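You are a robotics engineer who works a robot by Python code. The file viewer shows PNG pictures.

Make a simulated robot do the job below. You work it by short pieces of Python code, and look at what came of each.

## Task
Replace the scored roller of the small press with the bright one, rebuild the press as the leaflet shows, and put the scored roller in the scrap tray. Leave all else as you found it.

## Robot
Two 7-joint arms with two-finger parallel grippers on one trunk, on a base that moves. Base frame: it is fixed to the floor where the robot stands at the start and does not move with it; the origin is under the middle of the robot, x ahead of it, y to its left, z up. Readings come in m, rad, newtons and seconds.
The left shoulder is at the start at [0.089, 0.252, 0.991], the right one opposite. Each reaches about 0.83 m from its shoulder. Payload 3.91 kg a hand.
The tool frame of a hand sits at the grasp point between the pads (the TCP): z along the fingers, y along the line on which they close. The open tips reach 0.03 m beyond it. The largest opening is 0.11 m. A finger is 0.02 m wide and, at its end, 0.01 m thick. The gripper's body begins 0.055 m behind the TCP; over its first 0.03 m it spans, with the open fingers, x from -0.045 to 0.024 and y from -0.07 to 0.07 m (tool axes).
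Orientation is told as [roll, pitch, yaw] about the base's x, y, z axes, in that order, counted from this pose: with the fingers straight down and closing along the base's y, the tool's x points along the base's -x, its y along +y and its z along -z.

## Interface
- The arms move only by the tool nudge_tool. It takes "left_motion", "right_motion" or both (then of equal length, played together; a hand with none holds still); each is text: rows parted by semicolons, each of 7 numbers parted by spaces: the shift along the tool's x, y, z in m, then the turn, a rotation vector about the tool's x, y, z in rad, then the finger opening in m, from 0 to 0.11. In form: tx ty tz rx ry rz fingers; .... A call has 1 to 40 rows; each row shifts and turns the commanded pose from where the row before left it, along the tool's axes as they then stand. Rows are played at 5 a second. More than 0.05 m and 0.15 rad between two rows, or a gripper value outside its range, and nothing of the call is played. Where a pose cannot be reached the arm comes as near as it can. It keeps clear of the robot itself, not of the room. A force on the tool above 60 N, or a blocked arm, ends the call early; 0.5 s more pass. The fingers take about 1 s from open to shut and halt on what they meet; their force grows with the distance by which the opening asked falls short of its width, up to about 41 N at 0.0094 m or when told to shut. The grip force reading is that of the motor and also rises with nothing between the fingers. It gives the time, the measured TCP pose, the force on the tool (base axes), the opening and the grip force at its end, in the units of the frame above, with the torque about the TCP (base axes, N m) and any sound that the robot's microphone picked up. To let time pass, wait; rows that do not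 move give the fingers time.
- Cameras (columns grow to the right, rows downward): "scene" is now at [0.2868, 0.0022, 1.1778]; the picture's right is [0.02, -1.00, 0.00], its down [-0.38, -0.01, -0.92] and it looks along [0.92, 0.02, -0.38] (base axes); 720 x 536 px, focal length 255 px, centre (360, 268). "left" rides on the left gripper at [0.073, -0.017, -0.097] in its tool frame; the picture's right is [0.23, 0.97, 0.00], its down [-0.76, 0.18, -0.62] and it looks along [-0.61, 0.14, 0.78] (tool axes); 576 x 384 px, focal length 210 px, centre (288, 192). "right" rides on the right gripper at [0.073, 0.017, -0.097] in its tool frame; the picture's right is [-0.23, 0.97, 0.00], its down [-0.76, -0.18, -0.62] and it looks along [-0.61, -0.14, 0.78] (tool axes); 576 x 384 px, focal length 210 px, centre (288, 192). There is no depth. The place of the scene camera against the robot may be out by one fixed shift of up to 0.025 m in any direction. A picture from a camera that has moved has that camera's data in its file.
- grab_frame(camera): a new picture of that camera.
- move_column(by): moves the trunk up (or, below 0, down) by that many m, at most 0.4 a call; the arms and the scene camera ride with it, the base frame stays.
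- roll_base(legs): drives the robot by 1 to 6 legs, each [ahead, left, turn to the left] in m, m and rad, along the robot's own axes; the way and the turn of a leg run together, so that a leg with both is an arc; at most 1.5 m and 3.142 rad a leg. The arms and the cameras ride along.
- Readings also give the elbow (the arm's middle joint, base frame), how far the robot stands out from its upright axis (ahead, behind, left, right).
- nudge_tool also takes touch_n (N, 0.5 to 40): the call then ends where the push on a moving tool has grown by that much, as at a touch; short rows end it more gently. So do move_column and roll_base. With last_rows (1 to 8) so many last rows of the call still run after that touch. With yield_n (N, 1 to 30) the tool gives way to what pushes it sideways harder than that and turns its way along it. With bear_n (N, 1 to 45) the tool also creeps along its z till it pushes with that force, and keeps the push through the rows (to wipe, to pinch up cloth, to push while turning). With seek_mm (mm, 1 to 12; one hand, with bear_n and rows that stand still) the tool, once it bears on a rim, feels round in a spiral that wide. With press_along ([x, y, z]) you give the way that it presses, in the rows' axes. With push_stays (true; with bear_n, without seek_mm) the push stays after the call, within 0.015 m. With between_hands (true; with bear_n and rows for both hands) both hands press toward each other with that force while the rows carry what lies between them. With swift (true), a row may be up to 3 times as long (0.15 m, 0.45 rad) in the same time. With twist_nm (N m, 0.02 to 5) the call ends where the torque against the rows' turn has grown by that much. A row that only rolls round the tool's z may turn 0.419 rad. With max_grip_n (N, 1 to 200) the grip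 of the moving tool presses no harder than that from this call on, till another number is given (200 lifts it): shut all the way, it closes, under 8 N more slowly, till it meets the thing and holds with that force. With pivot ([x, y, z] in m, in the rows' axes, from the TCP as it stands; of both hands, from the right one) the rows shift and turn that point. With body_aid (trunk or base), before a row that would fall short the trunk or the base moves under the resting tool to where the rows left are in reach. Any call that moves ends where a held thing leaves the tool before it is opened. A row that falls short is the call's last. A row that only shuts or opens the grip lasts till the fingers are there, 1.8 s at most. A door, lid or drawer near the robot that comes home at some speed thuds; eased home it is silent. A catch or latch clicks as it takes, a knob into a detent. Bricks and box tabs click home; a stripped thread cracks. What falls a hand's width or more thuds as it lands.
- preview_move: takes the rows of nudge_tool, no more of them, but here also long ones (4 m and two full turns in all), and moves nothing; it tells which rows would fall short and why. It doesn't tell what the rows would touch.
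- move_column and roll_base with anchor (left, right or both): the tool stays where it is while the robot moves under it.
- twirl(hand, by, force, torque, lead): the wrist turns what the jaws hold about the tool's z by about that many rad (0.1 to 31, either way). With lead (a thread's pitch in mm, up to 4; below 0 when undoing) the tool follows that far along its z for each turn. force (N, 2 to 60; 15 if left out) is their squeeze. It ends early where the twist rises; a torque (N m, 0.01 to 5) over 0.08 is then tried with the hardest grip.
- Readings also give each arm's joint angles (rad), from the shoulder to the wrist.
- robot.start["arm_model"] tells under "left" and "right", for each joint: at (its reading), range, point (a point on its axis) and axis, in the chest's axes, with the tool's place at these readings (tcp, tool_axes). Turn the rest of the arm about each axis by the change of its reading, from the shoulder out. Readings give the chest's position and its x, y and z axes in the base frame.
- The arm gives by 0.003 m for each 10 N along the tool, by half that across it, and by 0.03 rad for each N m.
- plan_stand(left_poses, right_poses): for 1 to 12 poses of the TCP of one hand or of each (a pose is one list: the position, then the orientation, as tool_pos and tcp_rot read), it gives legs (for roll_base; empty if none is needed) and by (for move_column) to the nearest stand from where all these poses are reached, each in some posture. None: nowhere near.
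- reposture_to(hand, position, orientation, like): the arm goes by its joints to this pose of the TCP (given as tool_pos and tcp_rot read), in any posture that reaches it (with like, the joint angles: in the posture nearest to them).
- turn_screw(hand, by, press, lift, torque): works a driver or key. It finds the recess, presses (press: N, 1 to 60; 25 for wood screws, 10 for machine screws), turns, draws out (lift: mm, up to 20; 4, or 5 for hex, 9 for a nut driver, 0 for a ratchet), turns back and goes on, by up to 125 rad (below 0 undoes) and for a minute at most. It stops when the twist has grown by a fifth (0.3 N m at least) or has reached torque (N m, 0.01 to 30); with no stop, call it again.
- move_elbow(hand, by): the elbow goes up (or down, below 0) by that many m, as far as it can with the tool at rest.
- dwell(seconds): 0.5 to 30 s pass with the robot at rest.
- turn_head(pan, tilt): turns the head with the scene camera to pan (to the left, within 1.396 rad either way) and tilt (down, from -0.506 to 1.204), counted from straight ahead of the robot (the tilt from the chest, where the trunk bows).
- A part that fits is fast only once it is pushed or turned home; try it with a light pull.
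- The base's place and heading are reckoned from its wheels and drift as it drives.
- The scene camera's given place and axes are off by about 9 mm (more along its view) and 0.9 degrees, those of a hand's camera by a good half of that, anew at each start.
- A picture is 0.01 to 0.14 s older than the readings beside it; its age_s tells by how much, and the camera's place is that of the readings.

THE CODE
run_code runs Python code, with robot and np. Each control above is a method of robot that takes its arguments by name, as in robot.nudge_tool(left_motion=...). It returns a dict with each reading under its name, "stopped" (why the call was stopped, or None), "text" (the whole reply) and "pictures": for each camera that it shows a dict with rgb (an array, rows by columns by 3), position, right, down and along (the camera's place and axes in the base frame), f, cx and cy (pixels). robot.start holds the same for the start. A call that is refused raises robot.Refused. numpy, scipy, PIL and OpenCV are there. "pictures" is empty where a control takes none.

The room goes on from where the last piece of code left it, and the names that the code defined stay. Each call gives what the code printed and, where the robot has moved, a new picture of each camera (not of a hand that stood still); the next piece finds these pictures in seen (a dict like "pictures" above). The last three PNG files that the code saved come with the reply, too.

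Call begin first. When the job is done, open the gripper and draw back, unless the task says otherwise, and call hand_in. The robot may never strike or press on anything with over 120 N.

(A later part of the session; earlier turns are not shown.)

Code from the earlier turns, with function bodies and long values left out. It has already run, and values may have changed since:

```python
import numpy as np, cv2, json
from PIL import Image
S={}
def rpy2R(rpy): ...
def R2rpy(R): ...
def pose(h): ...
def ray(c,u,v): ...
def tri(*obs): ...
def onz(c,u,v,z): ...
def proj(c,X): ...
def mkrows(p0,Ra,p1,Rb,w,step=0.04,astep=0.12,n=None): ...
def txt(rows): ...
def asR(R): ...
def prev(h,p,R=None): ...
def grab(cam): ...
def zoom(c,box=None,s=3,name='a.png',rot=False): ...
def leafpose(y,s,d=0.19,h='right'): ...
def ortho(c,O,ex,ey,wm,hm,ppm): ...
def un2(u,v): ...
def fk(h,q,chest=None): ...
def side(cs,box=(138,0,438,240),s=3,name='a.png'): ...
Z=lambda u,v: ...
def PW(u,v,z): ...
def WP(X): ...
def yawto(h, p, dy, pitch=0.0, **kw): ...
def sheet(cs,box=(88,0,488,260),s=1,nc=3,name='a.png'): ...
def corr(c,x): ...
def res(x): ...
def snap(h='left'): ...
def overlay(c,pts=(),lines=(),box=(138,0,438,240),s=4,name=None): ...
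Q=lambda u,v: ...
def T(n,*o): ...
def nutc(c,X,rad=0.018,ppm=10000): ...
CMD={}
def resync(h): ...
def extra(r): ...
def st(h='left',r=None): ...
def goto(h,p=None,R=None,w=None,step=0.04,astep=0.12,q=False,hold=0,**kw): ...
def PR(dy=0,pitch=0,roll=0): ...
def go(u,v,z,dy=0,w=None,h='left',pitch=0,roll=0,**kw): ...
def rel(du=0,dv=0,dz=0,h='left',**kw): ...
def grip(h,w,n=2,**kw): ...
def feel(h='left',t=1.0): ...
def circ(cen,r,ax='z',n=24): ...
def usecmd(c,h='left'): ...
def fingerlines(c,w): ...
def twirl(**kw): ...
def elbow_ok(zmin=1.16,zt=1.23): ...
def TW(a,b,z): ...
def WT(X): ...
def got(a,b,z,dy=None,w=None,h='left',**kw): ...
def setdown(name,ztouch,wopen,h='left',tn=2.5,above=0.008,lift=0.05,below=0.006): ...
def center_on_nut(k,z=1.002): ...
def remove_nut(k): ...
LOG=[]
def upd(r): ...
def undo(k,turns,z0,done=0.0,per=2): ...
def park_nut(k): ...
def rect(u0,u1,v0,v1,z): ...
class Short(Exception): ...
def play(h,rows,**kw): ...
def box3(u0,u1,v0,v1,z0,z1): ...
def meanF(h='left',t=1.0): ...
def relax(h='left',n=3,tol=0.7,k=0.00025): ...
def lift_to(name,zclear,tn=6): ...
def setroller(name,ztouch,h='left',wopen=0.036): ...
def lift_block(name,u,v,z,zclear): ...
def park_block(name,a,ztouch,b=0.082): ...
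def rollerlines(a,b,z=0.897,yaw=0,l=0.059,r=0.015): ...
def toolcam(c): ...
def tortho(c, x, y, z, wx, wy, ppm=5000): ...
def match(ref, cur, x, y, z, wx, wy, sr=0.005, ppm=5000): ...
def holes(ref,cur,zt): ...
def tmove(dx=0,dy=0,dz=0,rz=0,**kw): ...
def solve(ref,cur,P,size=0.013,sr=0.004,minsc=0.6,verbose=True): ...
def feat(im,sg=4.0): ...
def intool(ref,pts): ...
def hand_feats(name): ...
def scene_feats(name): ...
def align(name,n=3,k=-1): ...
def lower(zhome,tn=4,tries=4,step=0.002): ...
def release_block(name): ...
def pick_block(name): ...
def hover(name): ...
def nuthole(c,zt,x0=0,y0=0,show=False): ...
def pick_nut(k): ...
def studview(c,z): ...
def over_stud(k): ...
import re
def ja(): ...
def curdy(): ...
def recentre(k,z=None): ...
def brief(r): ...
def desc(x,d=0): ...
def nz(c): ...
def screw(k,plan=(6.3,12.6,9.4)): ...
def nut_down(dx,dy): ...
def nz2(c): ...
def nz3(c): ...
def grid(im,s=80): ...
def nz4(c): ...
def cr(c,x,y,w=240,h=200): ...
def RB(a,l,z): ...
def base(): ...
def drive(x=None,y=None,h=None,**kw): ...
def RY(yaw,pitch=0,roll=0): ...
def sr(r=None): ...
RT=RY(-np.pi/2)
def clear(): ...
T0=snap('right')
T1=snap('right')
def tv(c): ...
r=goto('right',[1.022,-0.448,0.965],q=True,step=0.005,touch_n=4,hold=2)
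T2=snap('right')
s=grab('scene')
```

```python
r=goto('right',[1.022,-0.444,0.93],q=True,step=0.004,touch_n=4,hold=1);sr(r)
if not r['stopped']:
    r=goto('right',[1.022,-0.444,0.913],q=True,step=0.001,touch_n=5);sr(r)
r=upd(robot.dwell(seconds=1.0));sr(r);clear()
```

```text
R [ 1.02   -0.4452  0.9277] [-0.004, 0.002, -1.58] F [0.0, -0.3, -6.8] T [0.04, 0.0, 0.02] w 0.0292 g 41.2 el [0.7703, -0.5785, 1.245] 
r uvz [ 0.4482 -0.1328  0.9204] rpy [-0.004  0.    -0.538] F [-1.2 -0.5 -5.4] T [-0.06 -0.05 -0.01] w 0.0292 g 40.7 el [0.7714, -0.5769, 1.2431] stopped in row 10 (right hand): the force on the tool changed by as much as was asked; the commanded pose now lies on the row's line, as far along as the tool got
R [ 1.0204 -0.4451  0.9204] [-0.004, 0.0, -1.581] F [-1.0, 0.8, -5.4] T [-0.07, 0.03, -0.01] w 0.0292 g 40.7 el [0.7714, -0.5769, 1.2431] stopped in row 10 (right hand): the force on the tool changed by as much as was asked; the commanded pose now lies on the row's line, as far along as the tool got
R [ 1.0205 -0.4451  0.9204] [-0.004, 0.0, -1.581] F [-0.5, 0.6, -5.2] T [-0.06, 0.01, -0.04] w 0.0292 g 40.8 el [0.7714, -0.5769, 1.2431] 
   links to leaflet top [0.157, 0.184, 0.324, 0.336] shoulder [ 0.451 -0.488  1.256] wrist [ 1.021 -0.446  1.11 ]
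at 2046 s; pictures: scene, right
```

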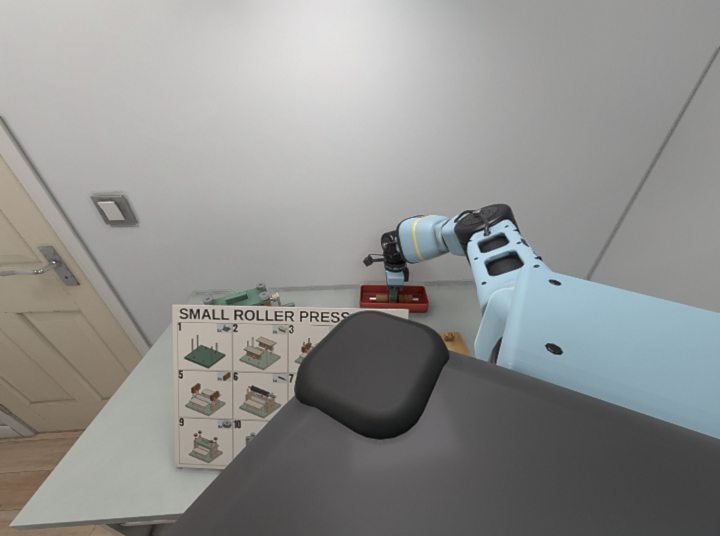

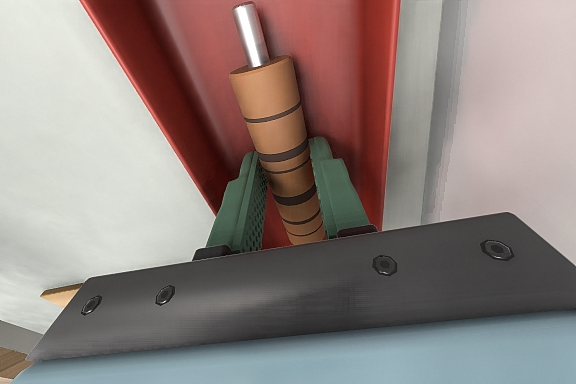

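```python
for i in range(5):
    r=goto('right',CMD['right'][0]-[0,0,0.0007],q=True,hold=3);sr(r)
    if S['right_ft_force'][2]>-1.5: break
r=play('right',[[0,0,0,0,0,0,0.034]]*3+[[0,0,0,0,0,0,0.04]]*4);sr(r);print(brief(r))
r=goto('right',CMD['right'][0]+[0,0,0.05],q=True,step=0.005,touch_n=4,hold=2);sr(r)
r=goto('right',[0.99,-0.42,1.10],q=True,step=0.015,touch_n=5,hold=2);sr(r);clear()
T3=snap('right');Image.fromarray(tv(T3)).save('a.png')
```

```text
R [ 1.0205 -0.4451  0.9204] [-0.004, 0.0, -1.581] F [-0.8, 0.5, -5.4] T [-0.05, 0.03, -0.05] w 0.0292 g 40.8 el [0.7714, -0.5769, 1.2431] 
R [ 1.0206 -0.4447  0.9204] [-0.004, 0.0, -1.58] F [0.0, -2.1, -1.4] T [-0.09, 0.03, 0.0] w 0.0292 g 41.6 el [0.7719, -0.5746, 1.2381] 
R [ 1.0207 -0.4447  0.9203] [-0.004, 0.0, -1.58] F [0.1, -0.1, -0.6] T [0.0, -0.02, 0.03] w 0.0398 g 0.0 el [0.7729, -0.5739, 1.2402] 
['clock: 2050.3', 'stops so far: 2, the hardest at 73 N']
R [ 1.0198 -0.4444  0.9691] [-0.004, 0.0, -1.58] F [0.5, 0.8, -1.1] T [0.01, 0.01, -0.01] w 0.0398 g 0.1 el [0.7673, -0.5961, 1.2504] 
R [ 0.9895 -0.4202  1.1026] [-0.004, 0.0, -1.58] F [0.3, 0.2, -0.4] T [-0.03, -0.01, 0.02] w 0.0398 g 0.1 el [0.7566, -0.6222, 1.266] 
   links to leaflet top [0.191, 0.221, 0.303, 0.29] shoulder [ 0.452 -0.487  1.257] wrist [ 0.992 -0.42   1.291]
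at 2060 s; pictures: scene, right, a.png
```

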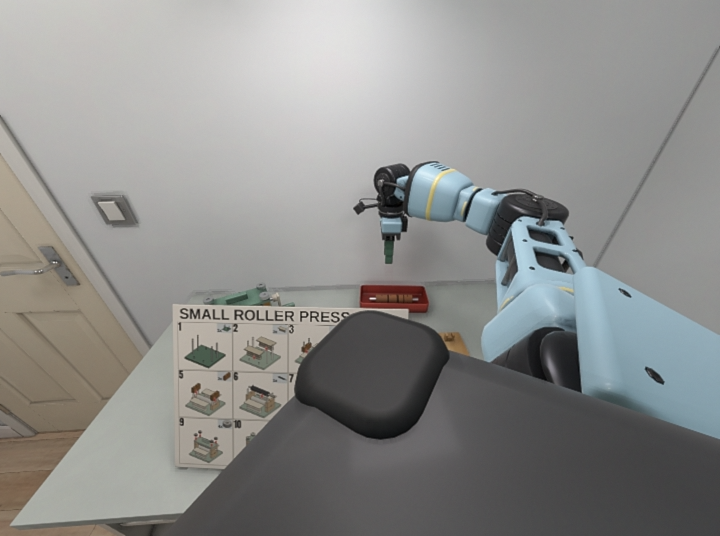

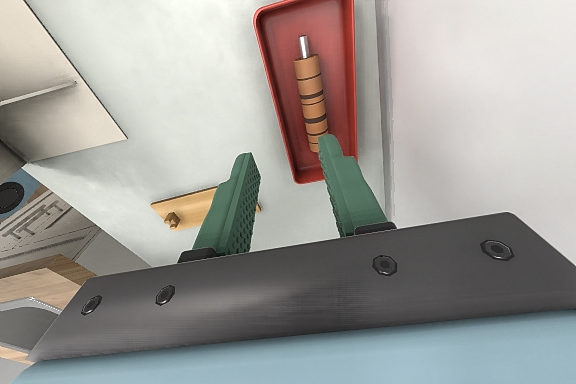

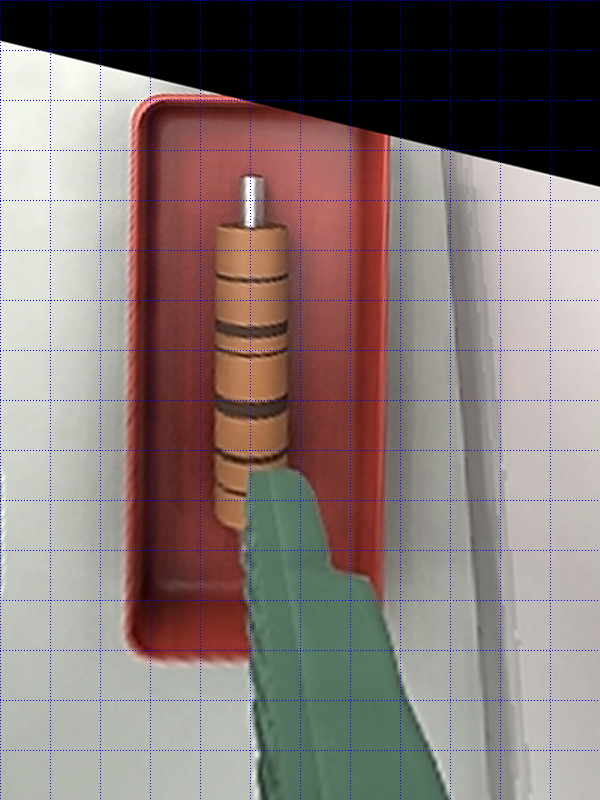

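```python
r=goto('right',[0.97,-0.42,1.25],q=True,step=0.02,touch_n=6);sr(r)
r=goto('right',[0.82,-0.25,1.28],RY(0.5),q=True,step=0.03,touch_n=6,hold=1);sr(r);clear()
FIN=snap('right');zoom(FIN,None,2,'a.png')
r=goto('right',[0.55,-0.14,1.29],RY(0.6),q=True,step=0.03,touch_n=6,hold=1);sr(r);clear()
for t in LOG:
    h_=[l for l in t.split('\n') if 'heard' in l or ('stopped' in l and 'as much as was asked' not in l)]
    if h_: print(re.findall(r'clock: (\S+)',t),h_)
```

```text
R [ 0.9705 -0.4199  1.251 ] [-0.004, 0.0, -1.58] F [-0.3, -0.3, 0.3] T [-0.03, -0.04, 0.0] w 0.0398 g 0.1 el [0.7599, -0.6047, 1.3096] 
R [ 0.8209 -0.2499  1.2798] [0.0, -0.006, 0.495] F [0.1, -0.2, 0.6] T [0.01, 0.02, 0.0] w 0.0398 g 0.1 el [0.7671, -0.5323, 1.3592] 
   links to leaflet top [0.196, 0.24, 0.287, 0.175] shoulder [ 0.451 -0.488  1.257] wrist [ 0.818 -0.251  1.469]
R [ 0.5517 -0.1405  1.2909] [0.0, 0.004, 0.601] F [0.0, 0.0, 0.4] T [-0.02, -0.02, -0.02] w 0.0398 g 0.0 el [0.7182, -0.396, 1.4392] 
   links to leaflet top [0.228, 0.286, 0.309, 0.203] shoulder [ 0.451 -0.489  1.258] wrist [ 0.551 -0.141  1.479]
['573.3'] ['stopped: it has come off its thread and is still held']
['690.8'] ['stopped: it has come off its thread and is still held']
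['1458.8'] ['stopped: the twist at the wrist rose to the torque asked for']
['1591.9'] ['stopped: the twist at the wrist rose to the torque asked for']
['1707.0'] ['stopped: the twist at the wrist rose to the torque asked for']
['1827.5'] ['stopped: the twist at the wrist rose to the torque asked for']
['1873.9'] ['heard: snap']
at 2089 s; pictures: scene, right, a.png
```

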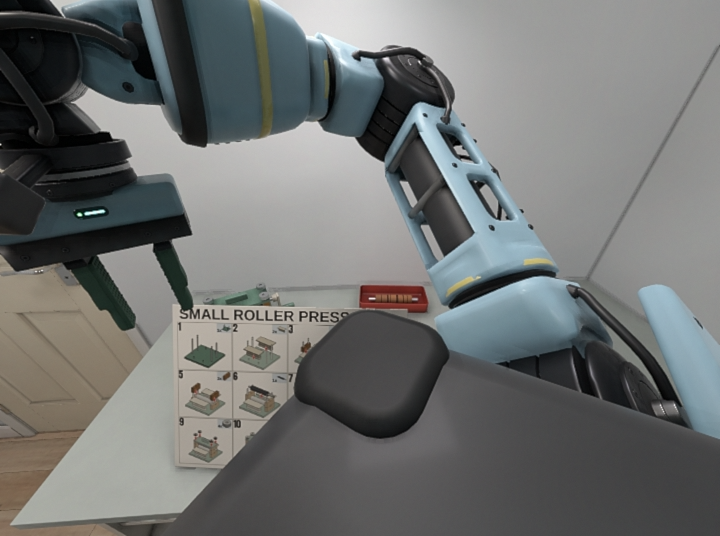

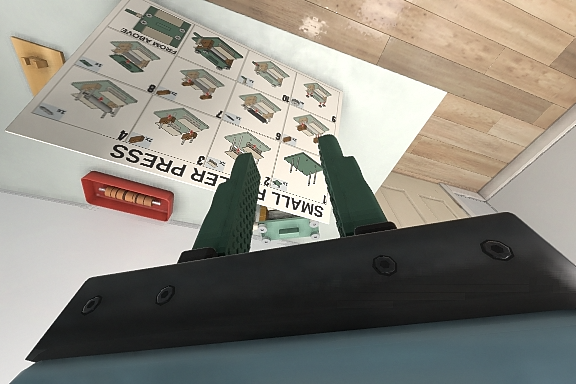

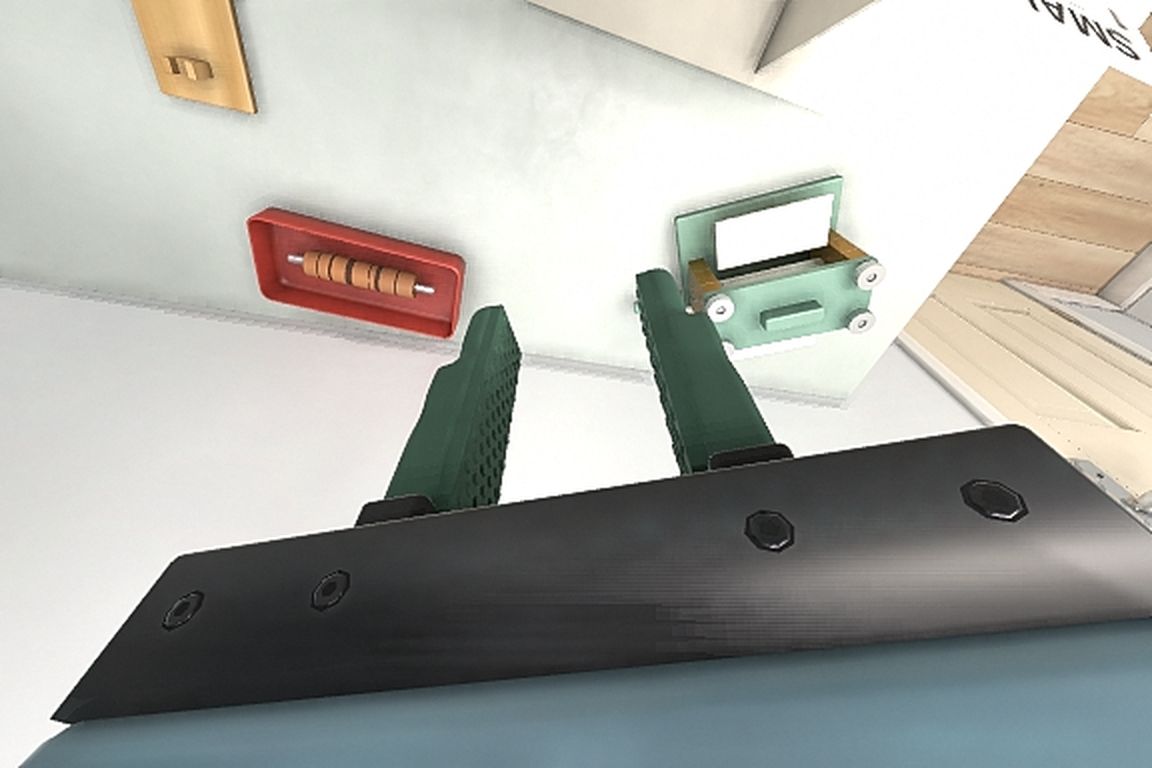

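```python
last=None
for t in LOG:
    m=re.findall(r'stops so far: .*',t)
    if m and m[0]!=last: last=m[0];print(re.findall(r'clock: (\S+)',t),[l[:260] for l in t.split('\n') if not re.match(r'(left_|right_|chest|head|stands|trunk|clock)',l)])
r=drive(0.12,-0.15)
if not r['stopped']: r=drive(0.10,0.15)
if not r['stopped']: r=drive(h=0.0)
play('right',[[0,0,0,0,0,0,0.08]]*3);play('left',[[0,0,0,0,0,0,0.08]]*3)
upd(robot.turn_head(pan=-0.2,tilt=0.55));sr();print(S['left_tool_pos'])
s=grab('scene');s0=robot.start['pictures']['scene']
Image.fromarray(np.hstack([s0['rgb'],s['rgb']])).save('a.png')
```

```text
['454.4'] ['robot x, y, heading: [0.3717, 0.4703, -1.747]', 'stops so far: 2, the hardest at 73 N']
[0.1133, -0.1527, 1.016] ['clock: 2091.7', 'stops so far: 2, the hardest at 73 N']
[0.1025, 0.156, 1.02] ['clock: 2094.3', 'stops so far: 2, the hardest at 73 N']
[0.1021, 0.1528, -0.002] ['clock: 2097.4', 'stops so far: 2, the hardest at 73 N']
R [0.4514 0.0006 1.2899] [0.002, 0.005, -0.417] F [0.7, 0.4, -0.8] T [0.01, 0.03, 0.03] w 0.0802 g 0.1 el [0.322, -0.2764, 1.4363] 
[0.435, 0.4177, 1.2691]
at 2102 s; pictures: scene, right, left, a.png
```

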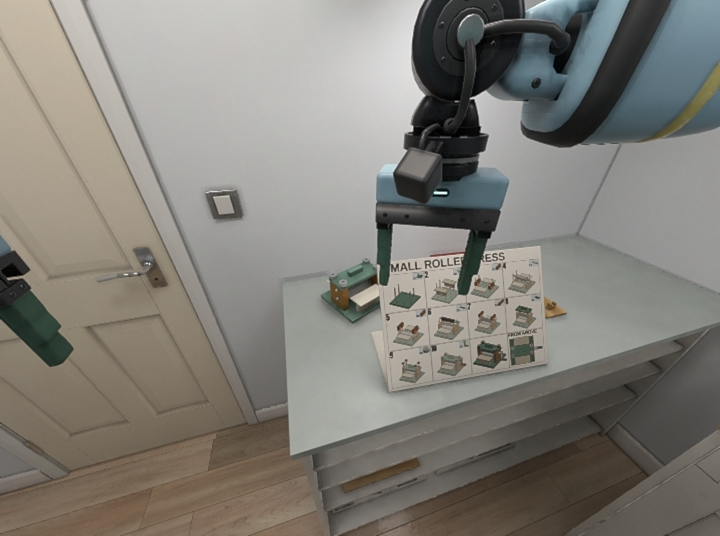

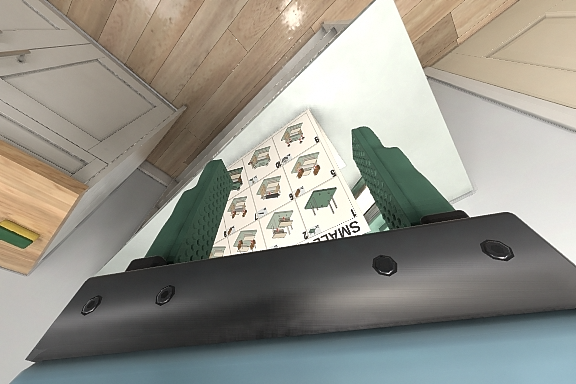

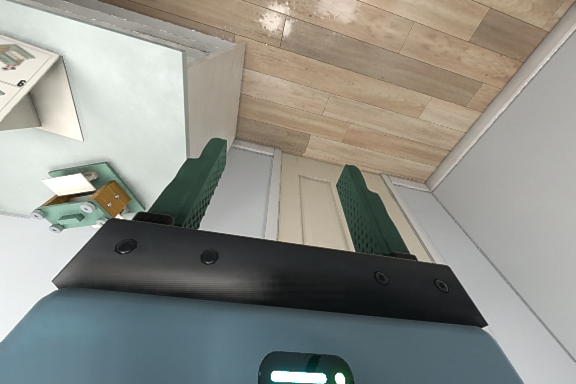

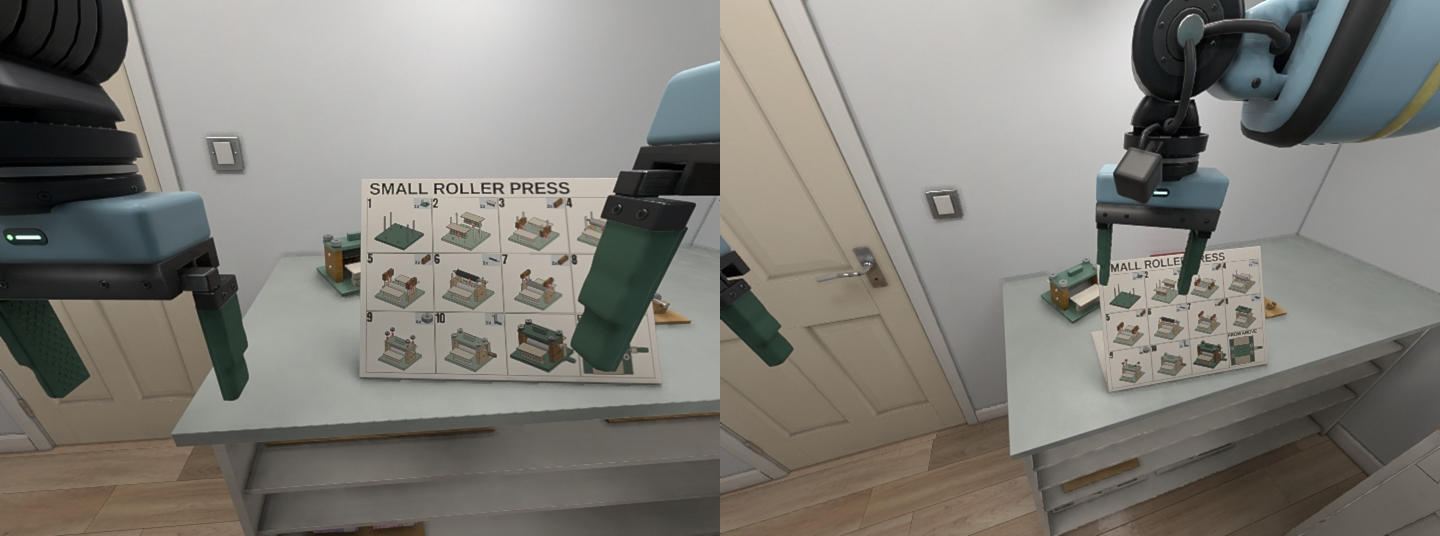

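Request:
hand_in()

```text
Handed in.
```

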